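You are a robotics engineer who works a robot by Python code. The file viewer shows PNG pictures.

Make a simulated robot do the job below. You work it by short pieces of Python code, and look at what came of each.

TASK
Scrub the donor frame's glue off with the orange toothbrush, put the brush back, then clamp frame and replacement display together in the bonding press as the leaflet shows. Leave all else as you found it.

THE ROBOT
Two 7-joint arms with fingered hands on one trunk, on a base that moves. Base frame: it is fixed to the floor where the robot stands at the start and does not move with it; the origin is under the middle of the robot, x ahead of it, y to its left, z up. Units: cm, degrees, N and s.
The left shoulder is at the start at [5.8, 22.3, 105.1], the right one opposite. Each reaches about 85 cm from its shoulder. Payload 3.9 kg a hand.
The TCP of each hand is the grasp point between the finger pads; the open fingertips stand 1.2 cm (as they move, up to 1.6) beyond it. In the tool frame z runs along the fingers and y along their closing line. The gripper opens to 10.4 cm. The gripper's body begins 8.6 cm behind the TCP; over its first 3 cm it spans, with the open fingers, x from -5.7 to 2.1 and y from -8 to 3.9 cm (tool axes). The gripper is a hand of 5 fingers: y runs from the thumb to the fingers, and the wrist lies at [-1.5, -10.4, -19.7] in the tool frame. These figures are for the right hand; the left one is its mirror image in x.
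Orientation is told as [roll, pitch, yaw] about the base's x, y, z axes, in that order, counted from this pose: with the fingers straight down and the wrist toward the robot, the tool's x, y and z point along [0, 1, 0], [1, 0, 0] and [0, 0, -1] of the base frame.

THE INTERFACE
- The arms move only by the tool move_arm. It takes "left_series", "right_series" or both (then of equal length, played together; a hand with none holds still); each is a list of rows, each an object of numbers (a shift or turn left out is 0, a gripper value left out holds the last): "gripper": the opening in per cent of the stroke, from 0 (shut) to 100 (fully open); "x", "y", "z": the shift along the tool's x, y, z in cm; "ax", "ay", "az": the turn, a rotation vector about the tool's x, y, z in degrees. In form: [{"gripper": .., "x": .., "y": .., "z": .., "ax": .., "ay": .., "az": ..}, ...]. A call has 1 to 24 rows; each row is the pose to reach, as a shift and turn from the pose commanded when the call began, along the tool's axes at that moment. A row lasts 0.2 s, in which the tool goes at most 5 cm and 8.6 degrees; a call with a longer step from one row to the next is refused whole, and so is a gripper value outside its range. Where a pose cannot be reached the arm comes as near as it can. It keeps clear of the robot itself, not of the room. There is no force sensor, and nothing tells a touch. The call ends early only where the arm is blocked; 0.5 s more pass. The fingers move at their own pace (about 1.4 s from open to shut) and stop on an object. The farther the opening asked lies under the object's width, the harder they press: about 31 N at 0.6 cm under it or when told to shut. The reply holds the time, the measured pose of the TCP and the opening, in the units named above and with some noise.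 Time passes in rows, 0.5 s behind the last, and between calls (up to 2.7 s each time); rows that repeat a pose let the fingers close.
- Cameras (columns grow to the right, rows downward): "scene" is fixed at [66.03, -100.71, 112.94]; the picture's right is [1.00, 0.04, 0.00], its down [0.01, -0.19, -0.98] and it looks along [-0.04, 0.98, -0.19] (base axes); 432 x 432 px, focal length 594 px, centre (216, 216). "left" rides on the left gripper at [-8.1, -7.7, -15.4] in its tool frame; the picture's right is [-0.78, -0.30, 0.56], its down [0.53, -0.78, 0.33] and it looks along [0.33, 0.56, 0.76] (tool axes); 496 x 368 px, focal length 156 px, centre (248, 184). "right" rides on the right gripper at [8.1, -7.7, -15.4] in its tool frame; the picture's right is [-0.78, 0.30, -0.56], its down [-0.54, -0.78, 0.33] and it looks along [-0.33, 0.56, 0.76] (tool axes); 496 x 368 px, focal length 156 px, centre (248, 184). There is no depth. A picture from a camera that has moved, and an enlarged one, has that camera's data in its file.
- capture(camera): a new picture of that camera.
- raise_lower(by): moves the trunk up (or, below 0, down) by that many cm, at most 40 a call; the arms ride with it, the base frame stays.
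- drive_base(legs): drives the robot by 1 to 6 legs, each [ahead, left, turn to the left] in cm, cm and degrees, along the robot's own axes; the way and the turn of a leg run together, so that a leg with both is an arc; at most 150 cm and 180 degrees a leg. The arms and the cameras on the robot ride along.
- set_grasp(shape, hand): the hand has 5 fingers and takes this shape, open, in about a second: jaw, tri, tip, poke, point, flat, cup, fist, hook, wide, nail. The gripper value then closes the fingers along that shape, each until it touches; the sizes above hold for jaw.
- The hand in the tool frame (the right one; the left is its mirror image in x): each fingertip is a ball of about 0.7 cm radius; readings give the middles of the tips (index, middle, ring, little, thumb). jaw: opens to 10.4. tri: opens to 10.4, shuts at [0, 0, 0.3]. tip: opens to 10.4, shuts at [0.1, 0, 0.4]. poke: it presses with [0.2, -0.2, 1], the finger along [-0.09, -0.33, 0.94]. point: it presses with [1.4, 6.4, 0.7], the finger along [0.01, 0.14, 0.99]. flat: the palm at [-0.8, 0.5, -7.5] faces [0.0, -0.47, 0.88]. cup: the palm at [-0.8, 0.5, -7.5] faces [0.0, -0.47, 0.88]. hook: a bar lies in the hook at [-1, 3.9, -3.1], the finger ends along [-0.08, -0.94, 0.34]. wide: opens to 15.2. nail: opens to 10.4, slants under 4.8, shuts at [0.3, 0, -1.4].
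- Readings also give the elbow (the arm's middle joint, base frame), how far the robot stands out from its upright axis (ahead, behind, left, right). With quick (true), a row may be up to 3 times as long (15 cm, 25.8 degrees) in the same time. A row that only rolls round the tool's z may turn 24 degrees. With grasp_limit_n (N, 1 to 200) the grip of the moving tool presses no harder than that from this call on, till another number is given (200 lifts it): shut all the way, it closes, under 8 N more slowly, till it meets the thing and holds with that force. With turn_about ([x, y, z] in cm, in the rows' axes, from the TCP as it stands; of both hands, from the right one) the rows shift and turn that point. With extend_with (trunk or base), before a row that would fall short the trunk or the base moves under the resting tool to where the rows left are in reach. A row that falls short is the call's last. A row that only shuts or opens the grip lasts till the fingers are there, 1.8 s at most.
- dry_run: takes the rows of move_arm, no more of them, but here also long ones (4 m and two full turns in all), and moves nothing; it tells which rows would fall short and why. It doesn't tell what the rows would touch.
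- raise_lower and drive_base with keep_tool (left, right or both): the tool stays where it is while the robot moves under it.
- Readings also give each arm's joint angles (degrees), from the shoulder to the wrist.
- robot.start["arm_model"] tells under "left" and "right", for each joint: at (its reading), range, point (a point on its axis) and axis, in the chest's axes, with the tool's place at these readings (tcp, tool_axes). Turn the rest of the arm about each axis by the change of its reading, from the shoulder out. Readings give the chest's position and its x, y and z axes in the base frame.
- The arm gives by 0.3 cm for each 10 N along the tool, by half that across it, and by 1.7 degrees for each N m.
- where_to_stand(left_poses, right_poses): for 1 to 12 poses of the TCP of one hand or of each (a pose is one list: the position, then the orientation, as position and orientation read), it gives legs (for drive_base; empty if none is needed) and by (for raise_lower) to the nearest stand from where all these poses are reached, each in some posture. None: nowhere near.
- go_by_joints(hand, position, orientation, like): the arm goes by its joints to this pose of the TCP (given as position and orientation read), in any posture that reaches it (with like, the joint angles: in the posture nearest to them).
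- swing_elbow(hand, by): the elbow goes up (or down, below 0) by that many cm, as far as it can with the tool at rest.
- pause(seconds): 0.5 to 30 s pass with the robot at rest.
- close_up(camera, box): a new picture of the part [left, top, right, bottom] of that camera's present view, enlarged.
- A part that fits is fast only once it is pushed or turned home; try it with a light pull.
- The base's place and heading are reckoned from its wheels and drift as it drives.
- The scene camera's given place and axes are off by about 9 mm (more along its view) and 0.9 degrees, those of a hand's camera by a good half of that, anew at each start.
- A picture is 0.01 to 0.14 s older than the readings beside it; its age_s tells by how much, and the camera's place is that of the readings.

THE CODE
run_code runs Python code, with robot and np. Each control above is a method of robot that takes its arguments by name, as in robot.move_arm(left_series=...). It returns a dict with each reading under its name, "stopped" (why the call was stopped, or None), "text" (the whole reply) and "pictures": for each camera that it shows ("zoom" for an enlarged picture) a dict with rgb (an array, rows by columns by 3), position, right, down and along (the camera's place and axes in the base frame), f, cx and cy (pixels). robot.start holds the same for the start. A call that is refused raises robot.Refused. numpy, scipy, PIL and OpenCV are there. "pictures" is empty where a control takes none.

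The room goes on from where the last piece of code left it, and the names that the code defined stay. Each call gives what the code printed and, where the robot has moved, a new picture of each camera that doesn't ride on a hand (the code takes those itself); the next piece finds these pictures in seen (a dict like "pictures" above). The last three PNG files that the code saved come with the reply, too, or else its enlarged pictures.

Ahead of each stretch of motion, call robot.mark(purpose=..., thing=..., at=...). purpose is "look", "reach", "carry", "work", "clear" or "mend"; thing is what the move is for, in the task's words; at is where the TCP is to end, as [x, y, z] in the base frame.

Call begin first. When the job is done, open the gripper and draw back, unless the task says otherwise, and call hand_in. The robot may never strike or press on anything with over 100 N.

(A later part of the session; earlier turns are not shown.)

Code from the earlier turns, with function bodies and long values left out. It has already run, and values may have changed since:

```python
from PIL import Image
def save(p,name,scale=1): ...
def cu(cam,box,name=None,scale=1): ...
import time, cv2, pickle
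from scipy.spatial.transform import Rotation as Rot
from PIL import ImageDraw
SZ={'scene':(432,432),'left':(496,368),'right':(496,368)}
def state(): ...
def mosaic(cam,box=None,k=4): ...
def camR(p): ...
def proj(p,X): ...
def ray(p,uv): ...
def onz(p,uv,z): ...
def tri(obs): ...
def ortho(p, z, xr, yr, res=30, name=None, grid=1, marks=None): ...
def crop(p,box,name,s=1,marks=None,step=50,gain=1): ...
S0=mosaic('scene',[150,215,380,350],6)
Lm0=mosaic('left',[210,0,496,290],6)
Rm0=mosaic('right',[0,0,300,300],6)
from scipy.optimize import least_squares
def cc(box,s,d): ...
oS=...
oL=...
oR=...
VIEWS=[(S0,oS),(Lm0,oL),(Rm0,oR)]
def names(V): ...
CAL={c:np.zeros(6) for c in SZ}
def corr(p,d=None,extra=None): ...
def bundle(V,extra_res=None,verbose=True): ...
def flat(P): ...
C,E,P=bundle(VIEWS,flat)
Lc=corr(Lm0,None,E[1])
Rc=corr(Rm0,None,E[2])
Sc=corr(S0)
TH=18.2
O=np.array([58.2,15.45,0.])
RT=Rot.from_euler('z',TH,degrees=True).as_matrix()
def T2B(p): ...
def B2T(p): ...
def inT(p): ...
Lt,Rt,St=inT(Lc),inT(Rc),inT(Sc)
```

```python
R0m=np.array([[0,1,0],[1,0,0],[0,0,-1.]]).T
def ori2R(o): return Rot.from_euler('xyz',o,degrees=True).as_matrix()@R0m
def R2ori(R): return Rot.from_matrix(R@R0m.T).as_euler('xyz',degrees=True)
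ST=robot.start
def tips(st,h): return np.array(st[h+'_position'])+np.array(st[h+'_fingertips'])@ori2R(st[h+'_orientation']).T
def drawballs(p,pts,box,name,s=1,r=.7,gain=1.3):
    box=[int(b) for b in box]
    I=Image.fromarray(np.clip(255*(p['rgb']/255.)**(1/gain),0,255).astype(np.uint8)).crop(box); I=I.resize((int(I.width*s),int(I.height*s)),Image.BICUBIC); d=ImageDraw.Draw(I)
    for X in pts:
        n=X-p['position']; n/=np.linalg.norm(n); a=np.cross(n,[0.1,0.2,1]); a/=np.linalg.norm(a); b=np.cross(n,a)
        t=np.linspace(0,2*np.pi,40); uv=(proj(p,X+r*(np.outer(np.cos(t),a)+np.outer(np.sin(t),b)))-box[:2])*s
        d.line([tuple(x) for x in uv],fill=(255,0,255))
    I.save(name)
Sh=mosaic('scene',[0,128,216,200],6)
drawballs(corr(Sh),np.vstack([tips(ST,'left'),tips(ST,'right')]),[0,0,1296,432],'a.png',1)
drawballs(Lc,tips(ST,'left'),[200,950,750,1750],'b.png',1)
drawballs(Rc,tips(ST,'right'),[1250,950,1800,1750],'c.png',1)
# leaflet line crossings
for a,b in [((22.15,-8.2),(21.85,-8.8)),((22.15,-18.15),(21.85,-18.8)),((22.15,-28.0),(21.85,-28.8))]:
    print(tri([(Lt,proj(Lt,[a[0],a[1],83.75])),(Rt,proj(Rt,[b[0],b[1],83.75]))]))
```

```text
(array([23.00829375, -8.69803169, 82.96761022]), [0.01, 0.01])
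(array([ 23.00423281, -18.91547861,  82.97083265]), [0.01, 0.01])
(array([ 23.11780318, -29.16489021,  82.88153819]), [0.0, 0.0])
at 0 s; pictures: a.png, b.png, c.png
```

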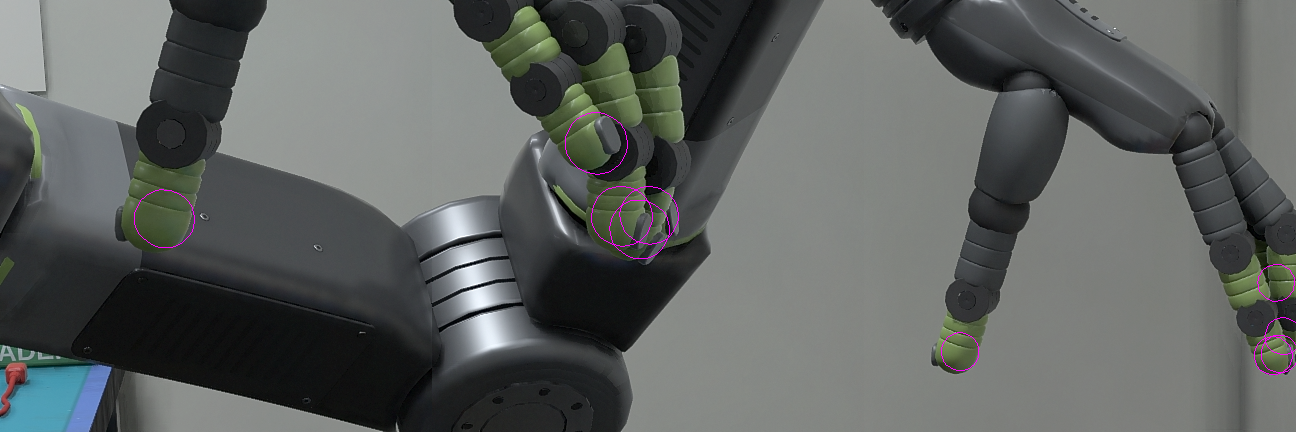

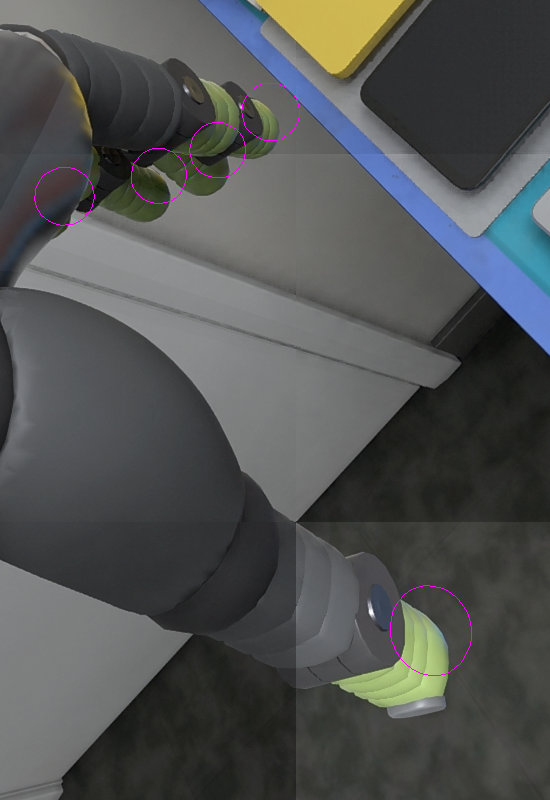

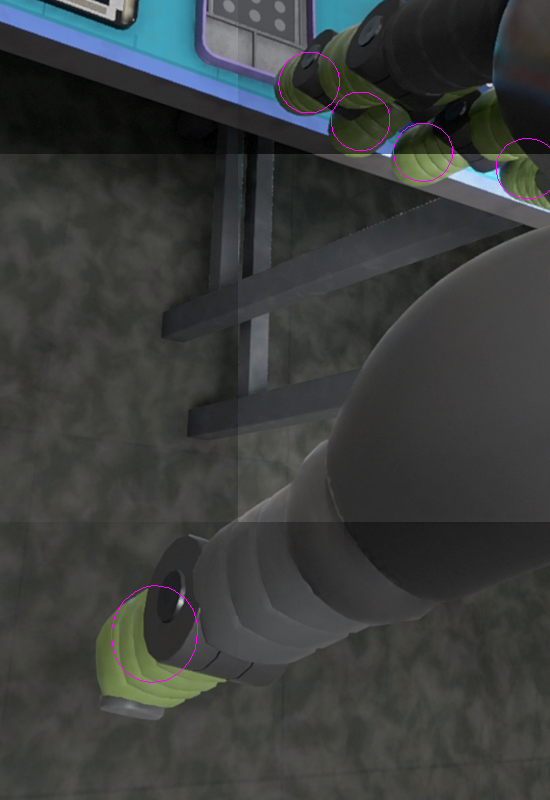

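```python
def pair(items,name):
    ims=[Image.open(i) for i in items]; W=sum(i.width for i in ims); H=max(i.height for i in ims)
    o=Image.new('RGB',(W,H)); x=0
    for i in ims: o.paste(i,(x,0)); x+=i.width
    o.save(name)
import os
os.makedirs('/tmp/w',exist_ok=True)
crop(Lm0,[290,1000,510,1200],'/tmp/w/1.png',3,gain=1.6,step=20); crop(Lm0,[510,1500,690,1700],'/tmp/w/2.png',3,gain=1.2,step=20); pair(['/tmp/w/1.png','/tmp/w/2.png'],'a.png')
crop(Rm0,[1500,970,1800,1170],'/tmp/w/1.png',2.6,gain=1.6,step=20); crop(Rm0,[1320,1500,1500,1700],'/tmp/w/2.png',2.6,gain=1.6,step=20); pair(['/tmp/w/1.png','/tmp/w/2.png'],'b.png')
crop(Sh,[110,160,210,280],'/tmp/w/1.png',3,gain=1.6,step=20); crop(Sh,[550,100,700,280],'/tmp/w/2.png',3,gain=1.6,step=20); crop(Sh,[920,310,1000,390],'/tmp/w/3.png',3,gain=1.6,step=20);crop(Sh,[1230,310,1296,390],'/tmp/w/4.png',3,gain=1.6,step=20); pair(['/tmp/w/%d.png'%i for i in (1,2,3,4)],'c.png')
sts=[robot.capture(camera='scene') for i in range(12)]
print(sts[0].keys())
```

```text
dict_keys(['stopped', 'text', 'taken', 'pictures'])
at 0 s; pictures: 3.png, 4.png, c.png
```

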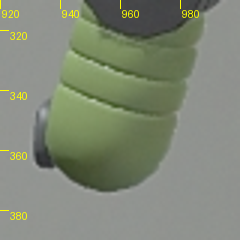

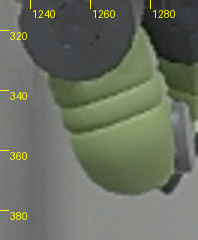

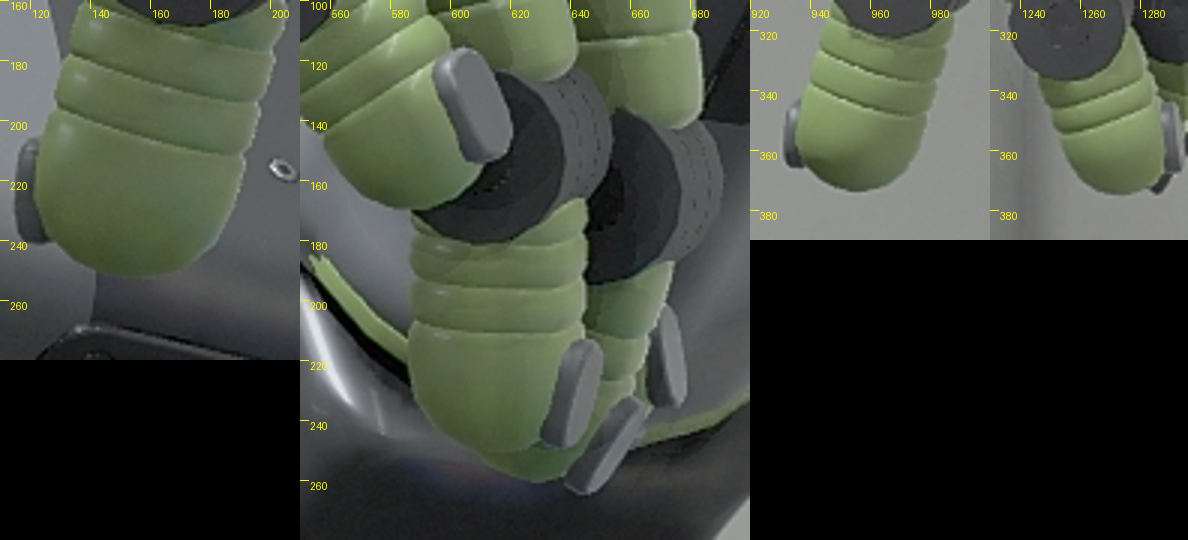

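View /workdir/runs/start0/a.png

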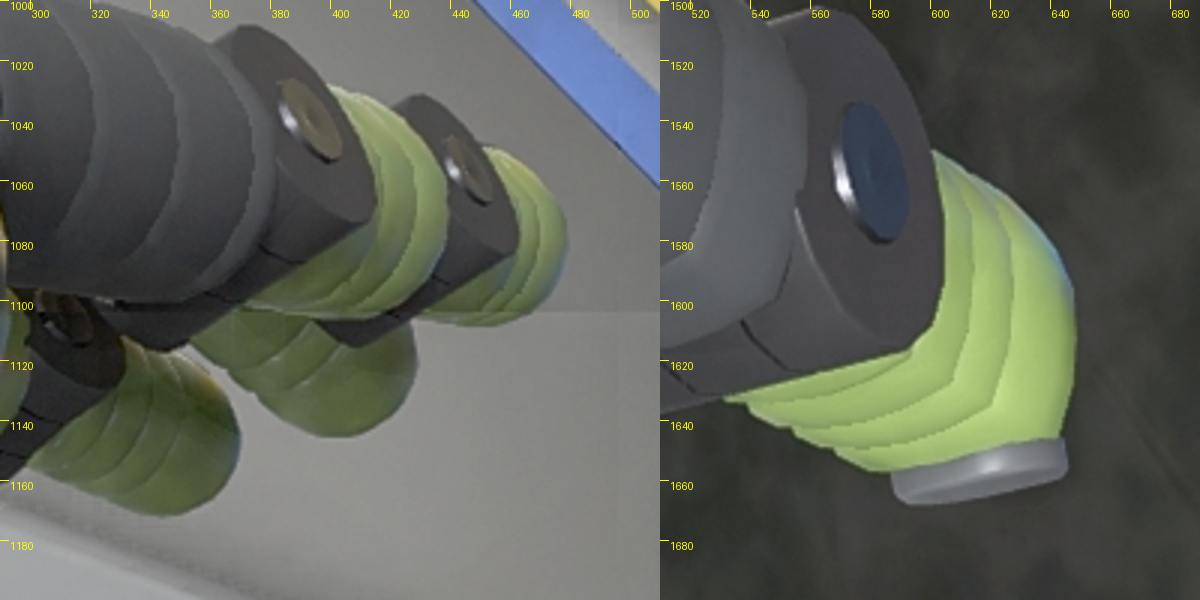

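View /workdir/runs/start0/b.png

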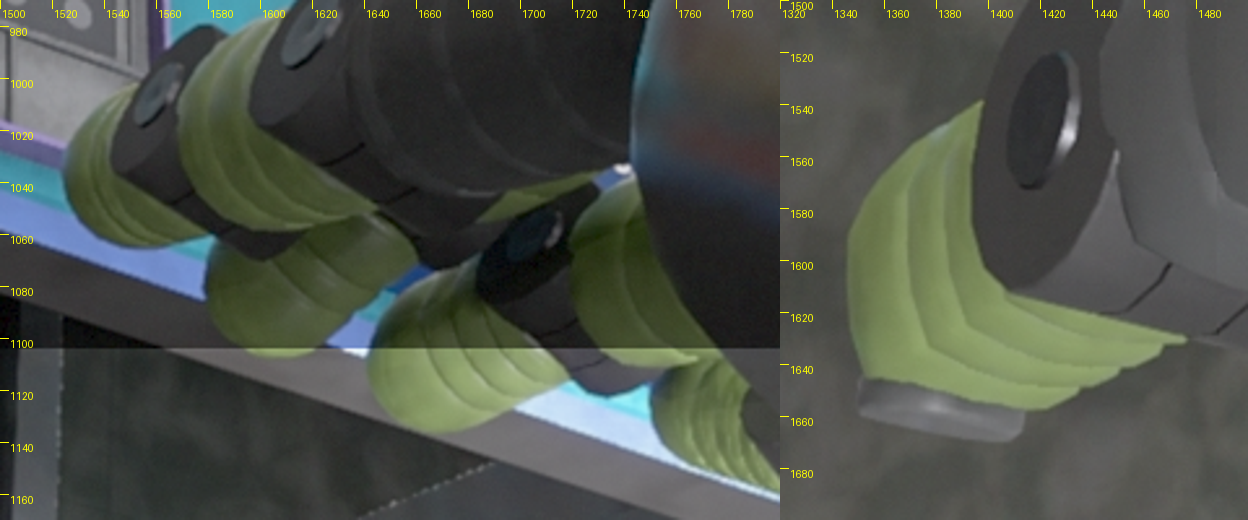

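```python
JAW=np.array([[0.62,5.85,0.27],[-1.12,5.93,0.41],[-2.77,5.98,-0.03],[-4.33,5.72,-1.89],[0.0,-5.96,0.19]])
def tipsN(st,h):
    J=JAW*([-1,1,1] if h=='left' else [1,1,1]); return np.array(st[h+'_position'])+J@ori2R(st[h+'_orientation']).T
tl,tr=tipsN(ST,'left'),tipsN(ST,'right')
FIX=[(Lm0,tl[[0,1,2,4]],np.array([(450,1079),(401,1117),(342,1143),(607,1607)]),4.),
     (Rm0,tr[[0,1,2,4]],np.array([(1554,1034),(1609,1078),(1671,1106),(1390,1604)]),4.),
     (Sh,np.array([tr[4],tl[4],tl[0],tr[2]]),np.array([(156,219),(957,353),(1271,356),(616,221)]),4.)]
def bundle(V,extra_res=None,verbose=True,show=None):
    N=names(V); X0=np.array([tri([(corr(p),o[k]) for p,o in V if k in o])[0] for k in N])
    cams=['scene','left','right']; nv=len(V)
    def unpack(x): return {c:x[6*i:6*i+6] for i,c in enumerate(cams)},x[18:18+6*nv].reshape(-1,6),dict(zip(N,x[18+6*nv:].reshape(-1,3)))
    def f(x):
        C,E,P=unpack(x); r=[]
        for (p,o),e in zip(V,E):
            q=corr(p,C[p['cam']],e); ks=[k for k in o if k in P]
            r.append(((proj(q,np.array([P[k] for k in ks]))-np.array([o[k] for k in ks]))/1.0).ravel())
            r.append(e/np.array(p.get('sig',[.04]*3+[.08]*3)) if p['cam']!='scene' else e/.002)
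        for p,X,uv,s in FIX: r.append(((proj(corr(p,C[p['cam']]),X)-uv)/s).ravel())
        r.append(C['scene']/np.array([.6,.6,1.2,.55,.55,.55]))
        for c in cams[1:]: r.append(C[c]/np.array([.35,.35,.6,.35,.35,.35]))
        if extra_res: r.append(np.array(extra_res(P)))
        return np.concatenate(r)
    s=least_squares(f,np.concatenate([CAL[c] for c in cams]+[np.zeros(6*nv),X0.ravel()]),loss='soft_l1',f_scale=2)
    C,E,P=unpack(s.x)
    cov=np.linalg.inv(s.jac.T@s.jac); sd=np.sqrt(np.diag(cov)); Cs,Es,Ps=unpack(sd)
    if verbose:
        for c in cams: print(c,C[c].round(2),Cs[c].round(2))
        print('E',E.round(2))
        for p,X,uv,s_ in FIX: print((proj(corr(p,C[p['cam']]),X)-uv).round(0).tolist())
        for k in N:
            if show is None or k in show: print(k,P[k].round(2),Ps[k].round(2),[float(np.linalg.norm(proj(corr(p,C[p['cam']],e),P[k])-o[k]).round(1)) for (p,o),e in zip(V,E) if k in o])
    return C,E,P
np.set_printoptions(suppress=True,linewidth=160)
C,E,P=bundle(VIEWS,flat); CAL.update(C)
print(np.linalg.norm(P['stud1']-P['stud2']),np.linalg.norm(P['ph1']-P['ph2']))
```

```text
scene [ 0.25  0.21  0.8   0.54 -0.09  0.63] [0.23 0.15 0.38 0.08 0.1  0.16]
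left [ 0.16 -0.71 -0.83 -0.11 -0.22  0.29] [0.08 0.07 0.09 0.16 0.18 0.13]
right [-0.18  0.1   0.72 -0.07 -0.36  0.03] [0.07 0.08 0.1  0.18 0.15 0.11]
E [[-0.    0.   -0.   -0.    0.    0.  ]
 [ 0.01  0.    0.01  0.03 -0.01  0.01]
 [-0.01 -0.    0.    0.01  0.01 -0.01]]
[[2.0, -1.0], [1.0, -1.0], [1.0, 0.0], [-1.0, 1.0]]
[[-0.0, 1.0], [-2.0, -1.0], [-1.0, 0.0], [2.0, -1.0]]
[[-2.0, 1.0], [-1.0, -0.0], [2.0, -0.0], [1.0, -2.0]]
stud1 [55.2  24.34 86.91] [0.07 0.08 0.1 ] [0.5, 0.4, 0.6]
stud2 [61.35  5.67 86.94] [0.09 0.06 0.1 ] [1.3, 0.9, 0.7]
dot [60.61  7.89 83.6 ] [0.09 0.06 0.11] [1.0, 0.7, 0.0]
bolt2 [62.17  3.18 82.65] [0.1  0.06 0.11] [0.6, 0.2, 0.8]
nut1 [71.05 10.5  83.95] [0.12 0.07 0.12] [0.2, 0.4, 0.3]
nut2 [72.05  5.18 83.95] [0.12 0.07 0.12] [0.1, 0.1, 0.2]
dcam [69.91 15.35 83.24] [0.11 0.07 0.12] [0.1, 0.5, 0.6]
fa [61.04 -0.44 82.39] [0.1  0.06 0.11] [0.2, 0.1, 0.2]
fb [61.77 -0.1  82.38] [0.1  0.06 0.11] [0.2, 0.1, 0.1]
fc [59.14 -1.39 82.39] [0.09 0.06 0.11] [0.2, 0.1, 0.1]
fd [ 64.83 -13.85  82.4 ] [0.12 0.09 0.11] [0.2, 0.1]
fe [ 65.45 -13.52  82.41] [0.12 0.09 0.12] [0.2, 0.3]
fcam [ 66.31 -13.84  82.43] [0.12 0.09 0.12] [0.1, 0.1]
tc [47.26 26.29 81.94] [0.07 0.08 0.11] [0.4, 0.2]
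g1 [66.41 15.3  83.29] [0.1  0.07 0.12] [2.1, 1.3, 1.5]
g2 [65.94 16.81 83.28] [0.1  0.07 0.12] [0.6, 0.6, 0.5]
g3 [72.28 19.04 83.15] [0.13 0.09 0.14] [4.0, 2.1, 1.4]
g4 [72.66 17.51 83.29] [0.12 0.08 0.12] [1.1, 0.7, 2.4]
s1 [68.81 -1.49 82.01] [0.12 0.07 0.12] [0.6, 0.4, 0.5]
s2 [66.93  2.06 82.01] [0.11 0.07 0.12] [0.6, 0.6]
ph1 [77.85 11.94 82.96] [0.14 0.08 0.14] [0.1, 0.4, 0.6]
ph2 [83.98 -6.72 82.96] [0.17 0.09 0.14] [0.1, 0.2, 0.2]
bolt1 [54.41 26.82 82.66] [0.08 0.09 0.11] [0.4, 0.4]
19.662269621734644 19.63391662347451
at 0 s; pictures: none, as the robot has not moved
```

```python
def remap_pt(obs):  # obs: (old view, new view, u,v,z in old table frame)
    return tri([(n,proj(o,X)) for o,n,X in obs])[0]
Lt0,Rt0,St0=Lt,Rt,St
def setT(P):
    global TH,O,RT
    TH=np.degrees(np.arctan2(P['stud2'][0]-P['stud1'][0],P['stud1'][1]-P['stud2'][1])); O=(P['stud1']+P['stud2'])/2; O[2]=0
    RT=Rot.from_euler('z',TH,degrees=True).as_matrix()
setT(P); print(TH,O)
Lt,Rt,St=inT(corr(Lm0,None,E[1])),inT(corr(Rm0,None,E[2])),inT(corr(S0))
for k in P: print(k,B2T(P[k]).round(2))
def LR(a,b,z): return remap_pt([(Lt0,Lt,[*a,z]),(Rt0,Rt,[*b,z])]).round(2)
print('handle front-top-left',LR((9.2,-22.4),(9.15,-22.45),83.75),'end',LR((9.85,-29.45),(9.8,-29.5),83.75))
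print('head centre',LR((9.6,-18.6),(9.45,-19.0),83.75))
print('plate handle top',LR((19.0,-20.3),(19.45,-19.25),83.75))
print('leaflet',LR((22.15,-8.2),(21.85,-8.8),83.75))
# leaflet: crossing at mid line, in full mosaics
crop(Lm0,[0,0,1150,950],'a.png',1); crop(Rm0,[800,0,1700,650],'b.png',1.2)
_=ortho(St,83.6,[5,26],[-8,14],45,'c.png',1)
```

```text
18.240667259825507 [58.27619337 15.00505339  0.        ]
stud1 [ 0.    9.83 86.91]
stud2 [ 0.   -9.83 86.94]
dot [-0.01 -7.49 83.6 ]
bolt2 [ -0.   -12.45  82.65]
nut1 [10.72 -8.28 83.95]
nut2 [ 10.01 -13.64  83.95]
dcam [11.16 -3.32 83.24]
fa [ -2.21 -15.54  82.39]
fb [ -1.41 -15.44  82.38]
fc [ -4.31 -15.84  82.39]
fd [ -2.81 -29.46  82.4 ]
fe [ -2.12 -29.34  82.41]
fcam [ -1.4  -29.91  82.43]
tc [-6.93 14.16 81.94]
g1 [ 7.81 -2.26 83.29]
g2 [ 7.85 -0.69 83.28]
g3 [14.56 -0.55 83.15]
g4 [14.45 -2.12 83.29]
s1 [  4.84 -18.96  82.01]
s2 [  4.17 -15.01  82.01]
ph1 [17.63 -9.04 82.96]
ph2 [ 17.61 -28.68  82.96]
bolt1 [ 0.03 12.43 82.66]
handle front-top-left [  9.12 -22.23  83.88] end [  9.76 -29.21  83.88]
head centre [  9.79 -18.85  83.52]
plate handle top [ 17.64 -18.87  85.09]
leaflet [22.76 -8.62 83.18]
at 0 s; pictures: a.png, b.png, c.png
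```

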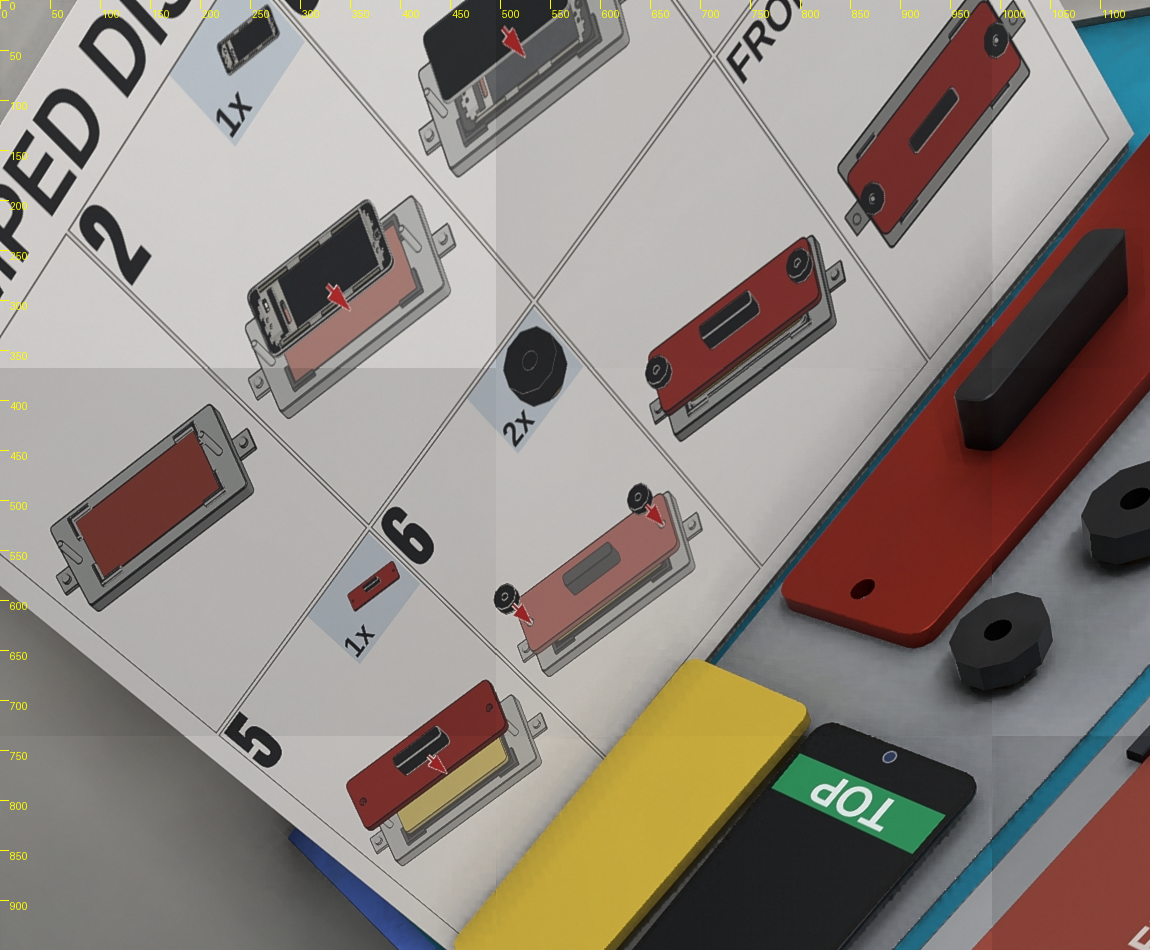

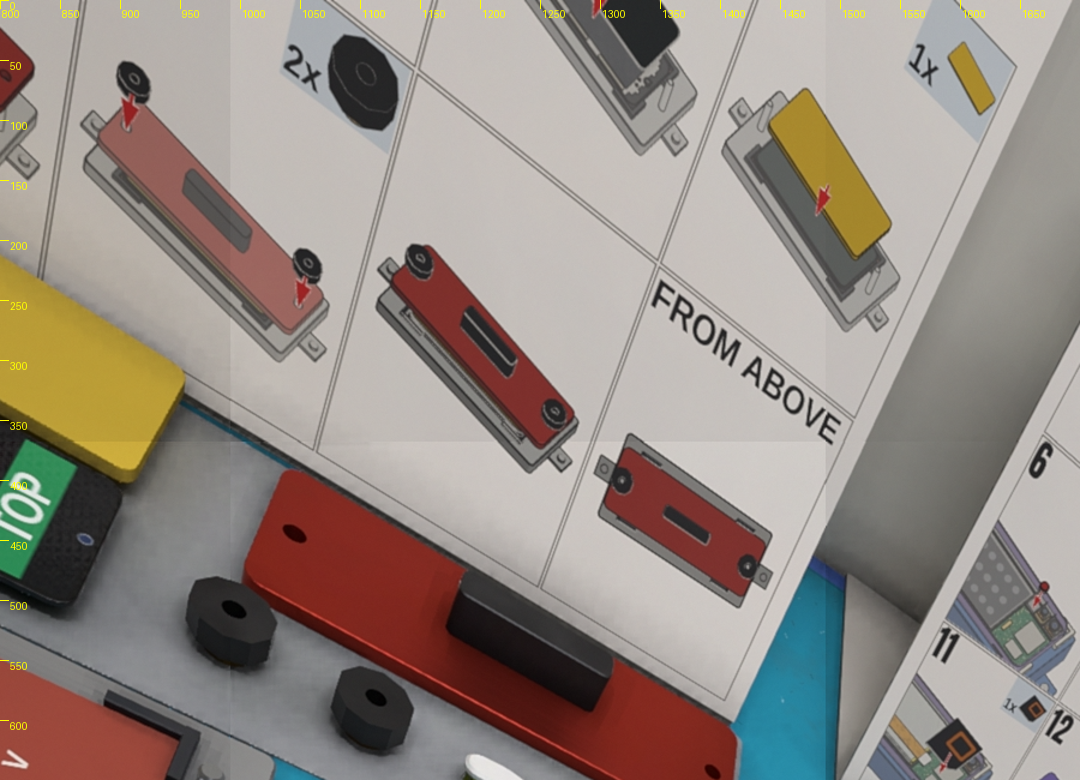

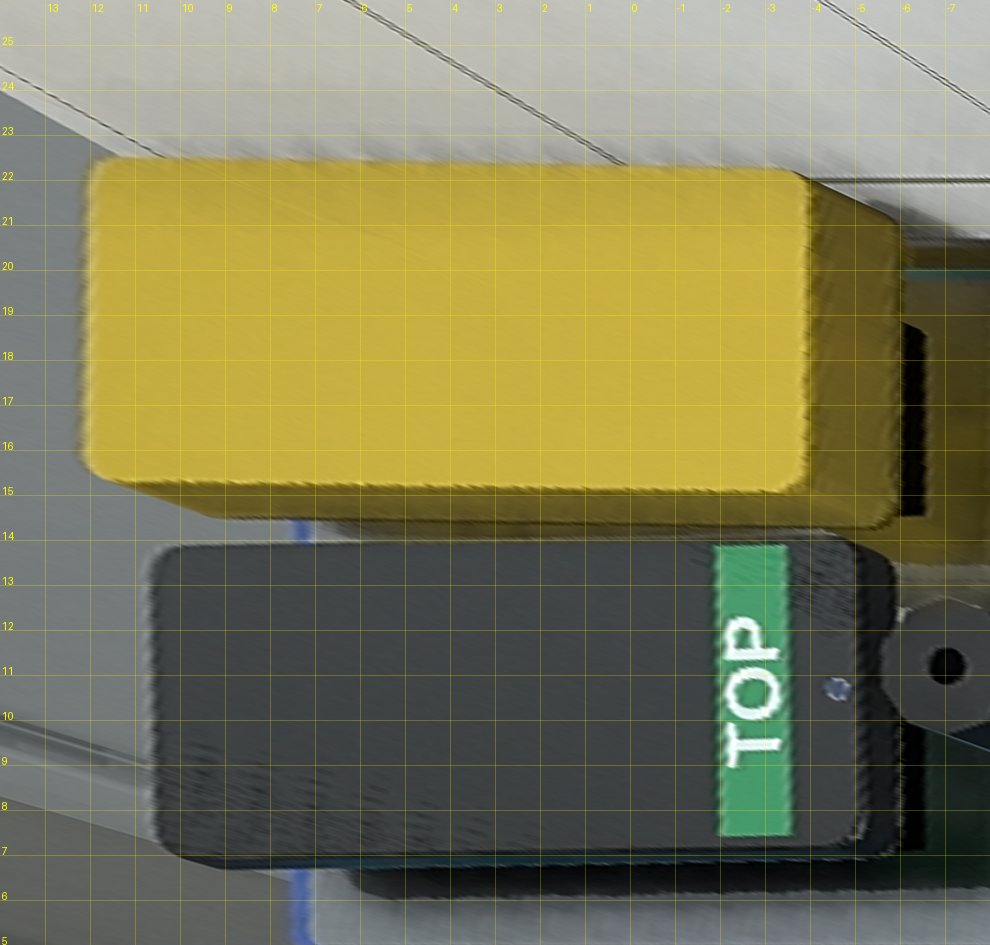

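```python
a=tri([(Lt,(535,301)),(Rt,(800+415/1.2,69/1.2))]); b=tri([(Lt,(714,58)),(Rt,(800+659/1.2,262/1.2))]); c=tri([(Lt,(762,566)),(Rt,(800+316/1.2,451/1.2))])
print(a,b,c)
def oT(yaw=0,roll=0,pitch=0):
    # tool rotation in base frame: table yaw + yaw ; roll about table u, pitch about table v
    return RT@Rot.from_euler('xy',[roll,pitch],degrees=True).as_matrix()@Rot.from_euler('z',yaw,degrees=True).as_matrix()@R0m
def pose(p,**k): return [float(x) for x in list(T2B(p))+list(R2ori(oT(**k)))]
LP=[pose([-1.4,-20,83]),pose([0,0,85]),pose([11,4,83.6]),pose([18.7,4,83.8]),pose([0,9.8,87],yaw=30),pose([0,9.8,87],yaw=-90),pose([10.7,-8.3,83.8],yaw=-30)]
RP=[pose([9.8,-24.5,83.8]),pose([4,-30,84],yaw=90),pose([17.6,-18.9,84.6]),pose([0,0,90]),pose([10,-13.6,83.8]),pose([0,-9.8,87],yaw=90),pose([0,-9.8,87],yaw=-30)]
r=robot.where_to_stand(left_poses=LP,right_poses=RP); print(r['text'])
r=robot.where_to_stand(left_poses=LP); print(r['text'])
r=robot.where_to_stand(right_poses=RP); print(r['text'])
r=robot.capture(camera='right'); print(r['taken'])
```

```text
(array([29.24094148, -8.61409538, 94.58168948]), [0.0, 0.0]) (array([ 29.42122806, -18.7435894 ,  94.52470755]), [0.04, 0.04]) (array([22.8119897 , -8.70515996, 83.14660975]), [0.0, 0.0])
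legs: [[15.0, 0.0, 0.0]]
by: -10.0
legs: [[7.5, 0.0, 0.0]]
by: 0.0
legs: [[22.5, 0.0, 0.0]]
by: 0.0
at 0 s; pictures: scene
```

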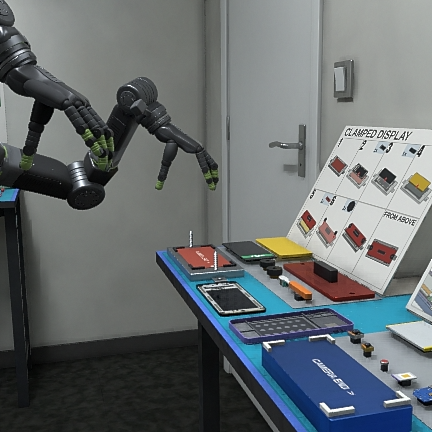

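```python
AM=ST['arm_model']
def fk(h,q,full=False):
    m=AM[h]; R=np.eye(3); t=np.zeros(3); pts=[]; axs=[]
    for i in range(7):
        a=np.array(m['axis'][i]); a=a/np.linalg.norm(a); p=np.array(m['point'][i])
        pts.append(R@p+t); axs.append(R@a)
        Ri=Rot.from_rotvec(a*np.radians(q[i]-m['at'][i])).as_matrix()
        t=t+R@(p-Ri@p); R=R@Ri
    u,s,vt=np.linalg.svd(np.array(m['tool_axes']).T)
    out=(R@np.array(m['tcp'])+t,R@(u@vt))
    return out+(np.array(pts),np.array(axs)) if full else out
def ik(h,p,R,q0,it=60,center=.15):
    rng=np.array(AM[h]['range']); q=np.array(q0,float); mid=rng.mean(1); half=(rng[:,1]-rng[:,0])/2
    for k in range(it):
        pp,RR,pts,axs=fk(h,q,True)
        e=np.r_[p-pp,30*Rot.from_matrix(R@RR.T).as_rotvec()]
        J=np.vstack([np.cross(axs,pp-pts).T,30*axs.T])
        Ji=J.T@np.linalg.inv(J@J.T+4*np.eye(6))
        x=(q-mid)/half
        dq=Ji@e+(np.eye(7)-np.linalg.pinv(J)@J)@(-center*x**5*(k<it-8))
        dq=np.degrees(dq); dq*=min(1,15/np.abs(dq).max())
        q=np.clip(q+dq,rng[:,0],rng[:,1])
    pp,RR=fk(h,q)
    return q,np.linalg.norm(np.r_[p-pp,30*Rot.from_matrix(R@RR.T).as_rotvec()]),np.minimum(q-rng[:,0],rng[:,1]-q)
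CH0=np.array(ST['chest position']); CR0=np.array(ST['chest axes']).T
def evalstand(u,v,yaw,dz,verb=False):
    b=T2B([u,v,0]); Rb=Rot.from_euler('z',TH+yaw,degrees=True).as_matrix()
    c=b+Rb@CH0+[0,0,dz]; Rc_=Rb@CR0; out=[]
    for h,PP in (('left',LP),('right',RP)):
        for ps in PP:
            q,e,m=ik(h,Rc_.T@(np.array(ps[:3])-c),Rc_.T@ori2R(ps[3:]),ST['left_joint angles'])
            out.append(int(m.min()) if e<.3 else -int(e+1))
            if verb: print(h,np.round(B2T(ps[:3]),1),q.round(),round(e,2),fk(h,q,True)[2][3].round())
    return out
print(B2T([0,0,0]))
for dz in (0,10):
  for u,v,yaw in [(-50,-10,0),(-46,-10,0),(-42,-10,0),(-46,-4,0),(-44,-2,-18),(-46,-6,-9)]:
    print(dz,u,v,yaw,evalstand(u,v,yaw,dz))
```

```text
[-60.04454026   3.98992803   0.        ]
0 -50 -10 0 [23, 25, 31, 36, 17, 30, 40, 30, 30, 34, 25, 28, 37, 20]
0 -46 -10 0 [22, 16, 29, 33, 15, 31, 38, 28, 31, 31, 25, 26, 39, 20]
0 -42 -10 0 [22, 9, 27, 31, 7, 32, 36, 26, 33, 29, 23, 24, 34, 20]
0 -46 -4 0 [14, 22, 27, 32, 18, 34, 38, 31, 28, 32, 26, 27, 37, 19]
0 -44 -2 -18 [19, 6, 21, 25, 2, 20, 32, 35, 26, 32, 20, 32, 36, 23]
0 -46 -6 -9 [20, 12, 25, 29, 10, 32, 35, 32, 28, 35, 22, 30, 38, 21]
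10 -50 -10 0 [20, 24, 37, 42, 13, 35, 40, 36, 34, 38, 22, 32, 42, 10]
10 -46 -10 0 [15, 20, 33, 40, 11, 36, 43, 32, 36, 37, 20, 28, 42, 12]
10 -42 -10 0 [10, 12, 30, 36, 8, 34, 40, 29, 38, 33, 19, 24, 36, 13]
10 -46 -4 0 [14, 18, 31, 38, 10, 39, 36, 36, 33, 38, 20, 30, 41, 12]
10 -44 -2 -18 [6, 9, 24, 30, 4, 22, 36, 40, 30, 30, 20, 33, 38, 13]
10 -46 -6 -9 [12, 16, 29, 36, 8, 34, 40, 37, 33, 35, 22, 33, 41, 12]
at 0 s; pictures: none, as the robot has not moved
```

```python
tgt=T2B([-50,-10,0])[:2]-np.array(ST['robot x, y, heading'][:2]); th=np.radians(TH+.1)
c,s=np.cos(-th/2+np.radians(.1)),np.sin(-th/2+np.radians(.1)); al=np.array([c*tgt[0]-s*tgt[1],s*tgt[0]+c*tgt[1]])/np.sinc(th/2/np.pi)
print(al)
robot.mark(purpose='reach',thing='orange toothbrush',at=[float(x) for x in T2B([-9,-25.3,105.2])])
st=robot.drive_base(legs=[[float(al[0]),float(al[1]),float(TH+.1)]]); print(st['text'])
print(B2T(st['left_position']),B2T(st['right_position']))
```

```text
[ 12.16432231 -11.9623447 ]
time_s: 2.2
left_position: [55.21, 36.06, 95.9]
left_orientation: [-0.1, 0.2, 18.7]
left_width: 10.36
left_shape: jaw
left_fingertips: [[-0.66, 5.8, 0.27], [1.17, 5.95, 0.44], [2.77, 6.02, -0.02], [4.31, 5.69, -1.88], [-0.07, -5.9, 0.17]]
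left_joint angles: [67.8, 46.1, -23.0, 108.5, 52.1, -105.8, 30.3]
left_elbow: [24.52, 41.51, 94.31]
right_position: [57.6, -11.36, 105.23]
right_orientation: [0.0, 0.1, 18.8]
right_width: 10.34
right_shape: jaw
right_fingertips: [[0.63, 5.78, 0.23], [-1.09, 5.93, 0.4], [-2.74, 5.91, -0.07], [-4.37, 5.78, -1.89], [-0.02, -5.98, 0.2]]
right_joint angles: [121.9, 47.4, -70.7, 126.5, 87.0, -102.6, 77.1]
right_elbow: [54.45, -43.91, 114.5]
trunk travel left (down, up): [-17.5, 21.6]
robot x, y, heading: [14.0, -10.15, 18.7]
stands out: [61.4, 42.4, 53.4, 52.2]
chest position: [15.79, -9.46, 105.69]
chest axes: [[0.933, 0.3183, -0.1679], [-0.323, 0.9464, -0.0006], [0.1588, 0.0548, 0.9858]]
[ 3.67827254 20.95668461 95.9       ] [ -8.8947166  -24.82855804 105.23      ]
at 2 s; pictures: scene
```

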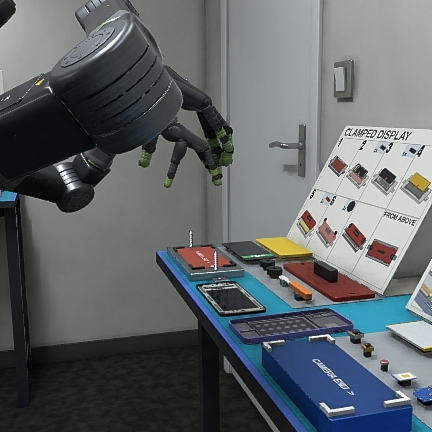

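```python
def boxof(cam,ptsT,m=6):
    p=robot.capture(camera=cam)['pictures'][cam]; p=dict(p); p['cam']=cam
    uv=proj(inT(corr(p)),np.array(ptsT,float)); W,H=SZ[cam]
    return [max(0,uv[:,0].min()-m),max(0,uv[:,1].min()-m),min(W,uv[:,0].max()+m),min(H,uv[:,1].max()+m)]
ALL=[[u,v,82.5] for u in (-7,23) for v in (-32,14)]
L1=mosaic('left',boxof('left',ALL),6); R1=mosaic('right',boxof('right',ALL),6)
print(L1['rgb'].shape,R1['rgb'].shape)
PT={k:B2T(P[k]) for k in P}
_=ortho(inT(corr(L1)),83.6,[-8,24],[-32,15],23,'a.png',2,marks=[PT['dot']])
_=ortho(inT(corr(R1)),83.6,[-8,24],[-32,15],23,'b.png',2,marks=[PT['dot']])
```

```text
(1840, 1488, 3) (1472, 1984, 3)
at 2 s; pictures: a.png, b.png
```

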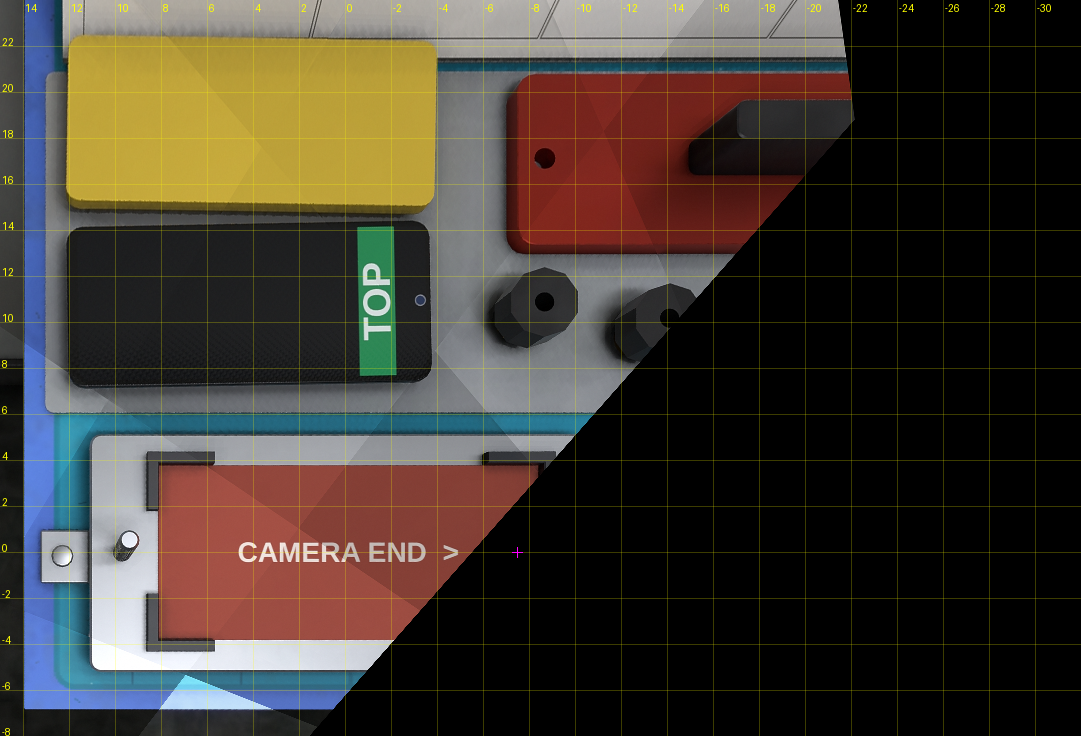

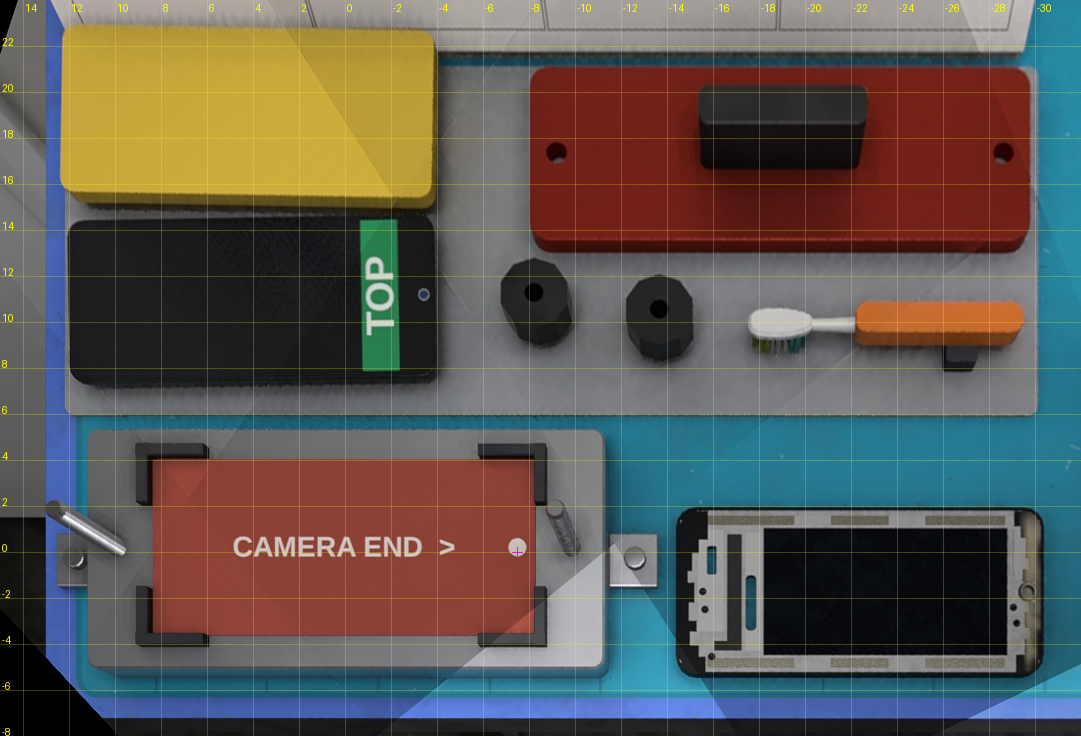

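```python
def patch(p,X,r,res=40): return ortho(p,X[2],[X[0]-r,X[0]+r],[X[1]-r,X[1]+r],res)
def match(pr,Xr,pn,Xn,r=.7,s=.5,res=40):
    uv=proj(pn,Xn); H,W=pn['rgb'].shape[:2]
    cs=proj(pn,np.array([Xn+[a*r,b*r,0] for a in (-1,1) for b in (-1,1)]))
    if cs.min()<0 or cs[:,0].max()>W or cs[:,1].max()>H or (Xn-pn['position'])@pn['along']<2: return None,0
    g=lambda a: cv2.GaussianBlur(a.astype(np.float32).mean(2),(0,0),1)
    A=g(patch(pr,Xr,r+1e-6,res)); B=g(patch(pn,Xn,r+s+1e-6,res))
    M=cv2.matchTemplate(B,A,cv2.TM_CCOEFF_NORMED); i,j=np.unravel_index(M.argmax(),M.shape)
    if not(0<i<M.shape[0]-1 and 0<j<M.shape[1]-1): return None,0
    sub=lambda a,b,c:(a-c)/(2*(a-2*b+c))
    di=i+sub(*M[i-1:i+2,j])-(M.shape[0]-1)/2; dj=j+sub(*M[i,j-1:j+2])-(M.shape[1]-1)/2
    return Xn+np.array([-di/res,-dj/res,0]),float(M.max())
REF={}
for k,r in dict(dot=.55,nut1=.6,nut2=.6,ph1=.6,ph2=.6,dcam=.35,fa=.45,fb=.45,fc=.35).items(): REF[k]=(Lt,onz(Lt,oL[k],PT[k][2]),r)
for k,r in dict(fd=.35,fe=.35,fcam=.45).items(): REF[k]=(Rt,onz(Rt,oR[k],PT[k][2]),r)
for k,X,r in [('tCA',[0,4.0,83.6],.9),('tRA',[0,.6,83.6],.9),('tD',[0,-3.8,83.6],1.),('TOP',[11.1,-1.4,83.25],1.2),('fslot',[-2,-17.5,82.39],1.3)]:
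    X=np.array(X); REF[k]=(Lt,X,r); PT[k]=X; oL[k]=tuple(proj(Lt,X))
def automatch(p,keys=None,thr=.8,s=.5,verbose=True):
    q=inT(corr(p)) if not p.get('isT') else p; o={}; log=[]
    for k,(pr,Xr,r) in REF.items():
        if keys is not None and k not in keys: continue
        X,sc=match(pr,Xr,q,PT[k],r,s)
        if X is not None and sc>thr: o[k]=tuple(proj(q,X)); log.append('%s %s %.2f'%(k,(X-PT[k])[:2].round(2),sc))
    if verbose: print('; '.join(log))
    return o
new=['tCA','tRA','tD','TOP','fslot']
oR.update(automatch(Rm0,new)); oS.update(automatch(S0,new,.7))
oL1=automatch(L1); oR1=automatch(R1)
for P_,nm in ((L1,'a'),(R1,'b')):
    q=inT(corr(P_)); fs=[]
    for k in ('stud1','stud2','bolt1','bolt2'):
        uv=proj(q,PT[k]); 
        if 40<uv[0]<P_['rgb'].shape[1]-40 and 40<uv[1]<P_['rgb'].shape[0]-40:
            crop(P_,[uv[0]-50,uv[1]-50,uv[0]+50,uv[1]+50],'/tmp/w/%s.bmp'%k,3,marks=[uv],step=20); fs.append('/tmp/w/%s.bmp'%k); print(nm,k,int(uv[0]-50),int(uv[1]-50))
    pair(fs,nm+'.png')
```

```text
tCA [-0.02 -0.02] 0.98; tRA [-0.02 -0.01] 0.98; tD [-0.01 -0.  ] 0.98; TOP [-0.03  0.  ] 0.99; fslot [-0.   -0.04] 0.95
tCA [-0.02 -0.07] 0.95; tRA [-0.01 -0.06] 0.97; tD [-0.01 -0.04] 0.97; TOP [-0.01 -0.01] 0.98; fslot [-0.01 -0.09] 0.93
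nut1 [-0.02 -0.15] 1.00; ph1 [-0.02 -0.13] 0.98; dcam [-0.02 -0.15] 0.99; tCA [-0.04 -0.14] 0.98; tRA [-0.04 -0.14] 0.96; TOP [-0.04 -0.14] 1.00
dot [ 0.22 -0.02] 0.99; nut1 [ 0.31 -0.02] 0.99; nut2 [ 0.29 -0.06] 0.99; ph1 [ 0.41 -0.  ] 0.85; ph2 [ 0.4  -0.19] 0.88; dcam [0.31 0.02] 0.95; fa [ 0.18 -0.09] 0.98; fb [ 0.19 -0.07] 0.98; fc [ 0.16 -0.08] 0.90; fd [ 0.18 -0.14] 0.99; fe [ 0.16 -0.13] 0.99; fcam [ 0.2  -0.13] 0.90; tCA [0.2  0.07] 0.99; tRA [0.2  0.05] 0.99; tD [0.2  0.02] 0.99; TOP [0.29 0.05] 0.99; fslot [ 0.18 -0.1 ] 0.96
a stud1 618 1228
a bolt1 519 1302
b stud1 215 197
b stud2 897 622
b bolt1 177 246
b bolt2 950 713
at 2 s; pictures: a.png, b.png
```

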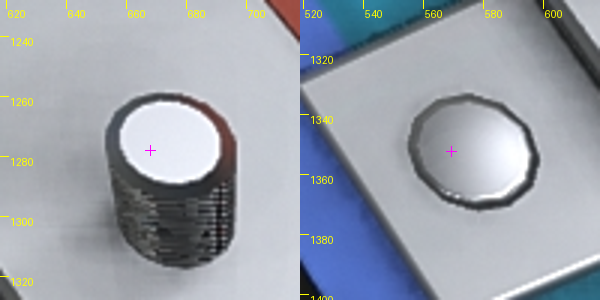

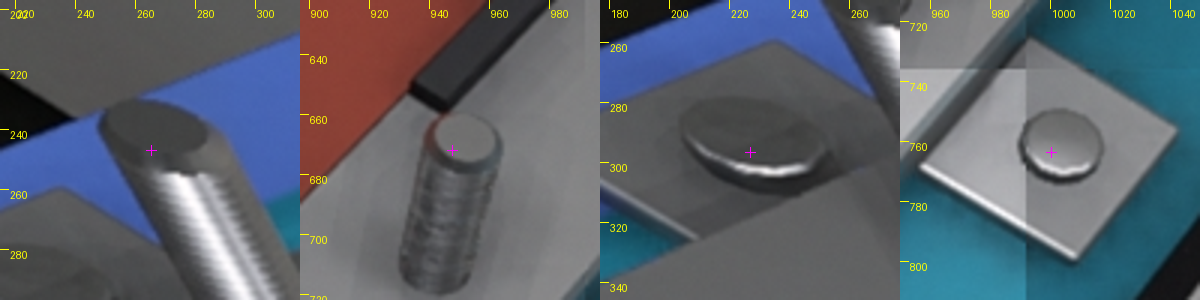

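```python
oL1.update(stud1=(618+170/3,1228+141/3),bolt1=(519+174/3,1302+150/3))
oR1.update(stud1=(215+155/3,197+127/3),stud2=(897+165/3,622+138/3),bolt1=(177+152/3,246+131/3),bolt2=(950+163/3,713+141/3))
for p_ in (S0,Sh,Lm0,Rm0): p_['epoch']=0
G=np.zeros(3)
def corr(p,d=None,extra=None,g=None):
    d=CAL[p['cam']] if d is None else d
    if extra is None: extra=p.get('E')
    R=camR(p); q=dict(p); pos=p['position']+R@d[:3]; R=R@Rot.from_rotvec(np.radians(d[3:])).as_matrix()
    if extra is not None:
        pos=pos+extra[:3]; R=Rot.from_rotvec(np.radians(extra[3:])).as_matrix()@R
    if p.get('epoch',1)==0 or p['cam']=='scene':
        g=G if g is None else g
        Rg=Rot.from_euler('z',g[2],degrees=True).as_matrix(); c0=np.array([60,5,0.])
        pos=Rg@(pos-c0)+c0+[g[0],g[1],0]; R=Rg@R
    q['position']=pos; q['right'],q['down'],q['along']=R.T; return q
FIX1=[]
def bundle(V,extra_res=None,verbose=True,show=None):
    global G
    N=names(V); X0=np.array([tri([(corr(p),o[k]) for p,o in V if k in o])[0] for k in N])
    cams=['scene','left','right']; nv=len(V); Z3=np.zeros(3); Z6=np.zeros(6)
    def unpack(x): return {c:x[6*i:6*i+6] for i,c in enumerate(cams)},x[18:21],x[21:21+6*nv].reshape(-1,6),dict(zip(N,x[21+6*nv:].reshape(-1,3)))
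    def f(x):
        C,g,E,P=unpack(x); r=[]
        for (p,o),e in zip(V,E):
            q=corr(p,C[p['cam']],e,g); ks=[k for k in o if k in P]
            r.append(((proj(q,np.array([P[k] for k in ks]))-np.array([o[k] for k in ks]))/1.0).ravel())
            r.append(e/np.array([.05]*3+[.12]*3) if p['cam']!='scene' else e/.002)
        for p,X,uv,s in FIX: r.append(((proj(corr(p,C[p['cam']],Z6,Z3),X)-uv)/s).ravel())
        for p,X,uv,s in FIX1: r.append(((proj(corr(p,C[p['cam']],Z6,g),X)-uv)/s).ravel())
        r.append(C['scene']/np.array([.6,.6,1.2,.55,.55,.55])); r.append(g/.5)
        for c in cams[1:]: r.append(C[c]/np.array([.35,.35,.6,.35,.35,.35]))
        if extra_res: r.append(np.array(extra_res(P)))
        return np.concatenate(r)
    s=least_squares(f,np.concatenate([CAL[c] for c in cams]+[G]+[p.get('E',Z6) for p,o in V]+[X0.ravel()]),loss='soft_l1',f_scale=2)
    C,G,E,P=unpack(s.x); CAL.update(C)
    for (p,o),e in zip(V,E): p['E']=e
    cov=np.linalg.inv(s.jac.T@s.jac); sd=np.sqrt(np.diag(cov)); Cs,Gs,Es,Ps=unpack(sd)
    setT(P); PT.update({k:B2T(P[k]) for k in P})
    if verbose:
        for c in cams: print(c,C[c].round(2),Cs[c].round(2))
        print('G',G.round(2),'TH',round(TH,2),'O',O.round(2),Ps['dot'].round(2)); print('E',E.round(2))
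        for p,X,uv,s_ in FIX: print((proj(corr(p,None,Z6,Z3),X)-uv).round(0).tolist())
        for p,X,uv,s_ in FIX1: print((proj(corr(p,None,Z6),X)-uv).round(0).tolist())
        for k in N:
            if show is None or k in show: print(k,PT[k].round(2),[float(np.linalg.norm(proj(corr(p),P[k])-o[k]).round(1)) for (p,o) in V if k in o])
    return P
def flat(P):
    g=[('stud1','stud2'),('nut1','nut2'),('ph1','ph2'),('bolt1','bolt2'),('fa','fd'),('fc','fb'),('dcam','TOP'),('s1','s2'),('dot','tCA'),('dot','tD')]
    return [(P[a][2]-P[b][2])/.02 for a,b in g if a in P and b in P]
for o in (oS,oL,oR):
    for k in ('g1','g2','g3','g4'): o.pop(k,None)
VIEWS=[(S0,oS),(Lm0,oL),(Rm0,oR),(L1,oL1),(R1,oR1)]
P=bundle(VIEWS,flat)
```

```text
scene [ 0.36  0.21  0.67  0.57 -0.12  0.5 ] [0.22 0.13 0.34 0.07 0.1  0.14]
left [ 0.14 -0.68 -0.81 -0.03 -0.2   0.15] [0.07 0.07 0.09 0.15 0.16 0.13]
right [-0.2   0.16  0.8   0.   -0.32 -0.01] [0.06 0.08 0.09 0.17 0.14 0.11]
G [ 0.03 -0.15  0.01] TH 18.3 O [58.36 14.87  0.  ] [0.09 0.07 0.1 ]
E [[ 0.    0.    0.    0.    0.   -0.  ]
 [ 0.02  0.01  0.01  0.06 -0.01  0.02]
 [-0.02 -0.01  0.05  0.1  -0.07 -0.02]
 [-0.   -0.    0.    0.01 -0.03  0.01]
 [ 0.    0.01 -0.07 -0.12  0.1  -0.01]]
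[[3.0, -1.0], [2.0, -1.0], [1.0, 0.0], [-2.0, 2.0]]
[[0.0, -0.0], [-2.0, -3.0], [0.0, -0.0], [1.0, -0.0]]
[[-1.0, 0.0], [-1.0, 1.0], [2.0, 2.0], [0.0, -1.0]]
stud1 [ 0.    9.83 86.96] [0.5, 0.7, 1.0, 0.9, 0.4]
stud2 [-0.   -9.83 86.97] [1.3, 1.0, 0.6, 0.4]
dot [-0.   -7.5  83.63] [1.2, 0.6, 0.3, 0.4]
bolt2 [ -0.   -12.45  82.71] [1.3, 0.3, 0.6, 0.3]
nut1 [10.73 -8.29 84.01] [0.1, 0.2, 0.3, 0.2, 0.4]
nut2 [ 10.02 -13.66  84.01] [0.2, 0.2, 0.3, 0.2]
dcam [11.17 -3.33 83.3 ] [0.2, 0.0, 0.6, 0.1, 0.3]
fa [ -2.2  -15.56  82.42] [0.2, 0.2, 0.3, 0.4]
fb [ -1.41 -15.45  82.42] [0.3, 0.2, 0.1, 0.0]
fc [ -4.31 -15.86  82.42] [0.2, 0.3, 0.2, 0.3]
fd [ -2.8  -29.48  82.43] [0.1, 0.1, 0.1]
fe [ -2.12 -29.35  82.43] [0.3, 0.2, 0.3]
fcam [ -1.39 -29.92  82.45] [0.1, 0.2, 0.2]
tc [-6.94 14.15 81.97] [0.5, 0.3]
s1 [  4.85 -18.98  82.06] [0.6, 0.4, 0.4]
s2 [  4.18 -15.03  82.06] [0.6, 0.7]
ph1 [17.65 -9.05 83.03] [0.2, 0.3, 0.5, 0.1, 0.3]
ph2 [ 17.64 -28.71  83.04] [0.2, 0.3, 0.4, 0.6]
tCA [-0.01  3.99 83.62] [0.2, 0.2, 0.3, 0.4, 0.1]
tRA [-0.01  0.59 83.62] [0.3, 0.3, 0.1, 0.3, 0.0]
tD [-0.   -3.81 83.63] [0.1, 0.1, 0.1, 0.2]
TOP [11.1 -1.4 83.3] [0.4, 0.1, 0.1, 0.2, 0.2]
fslot [ -1.99 -17.55  82.4 ] [0.0, 0.1, 0.1, 0.1]
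bolt1 [ 0.   12.42 82.72] [0.1, 0.8, 0.6, 0.5]
at 2 s; pictures: none, as the robot has not moved
```

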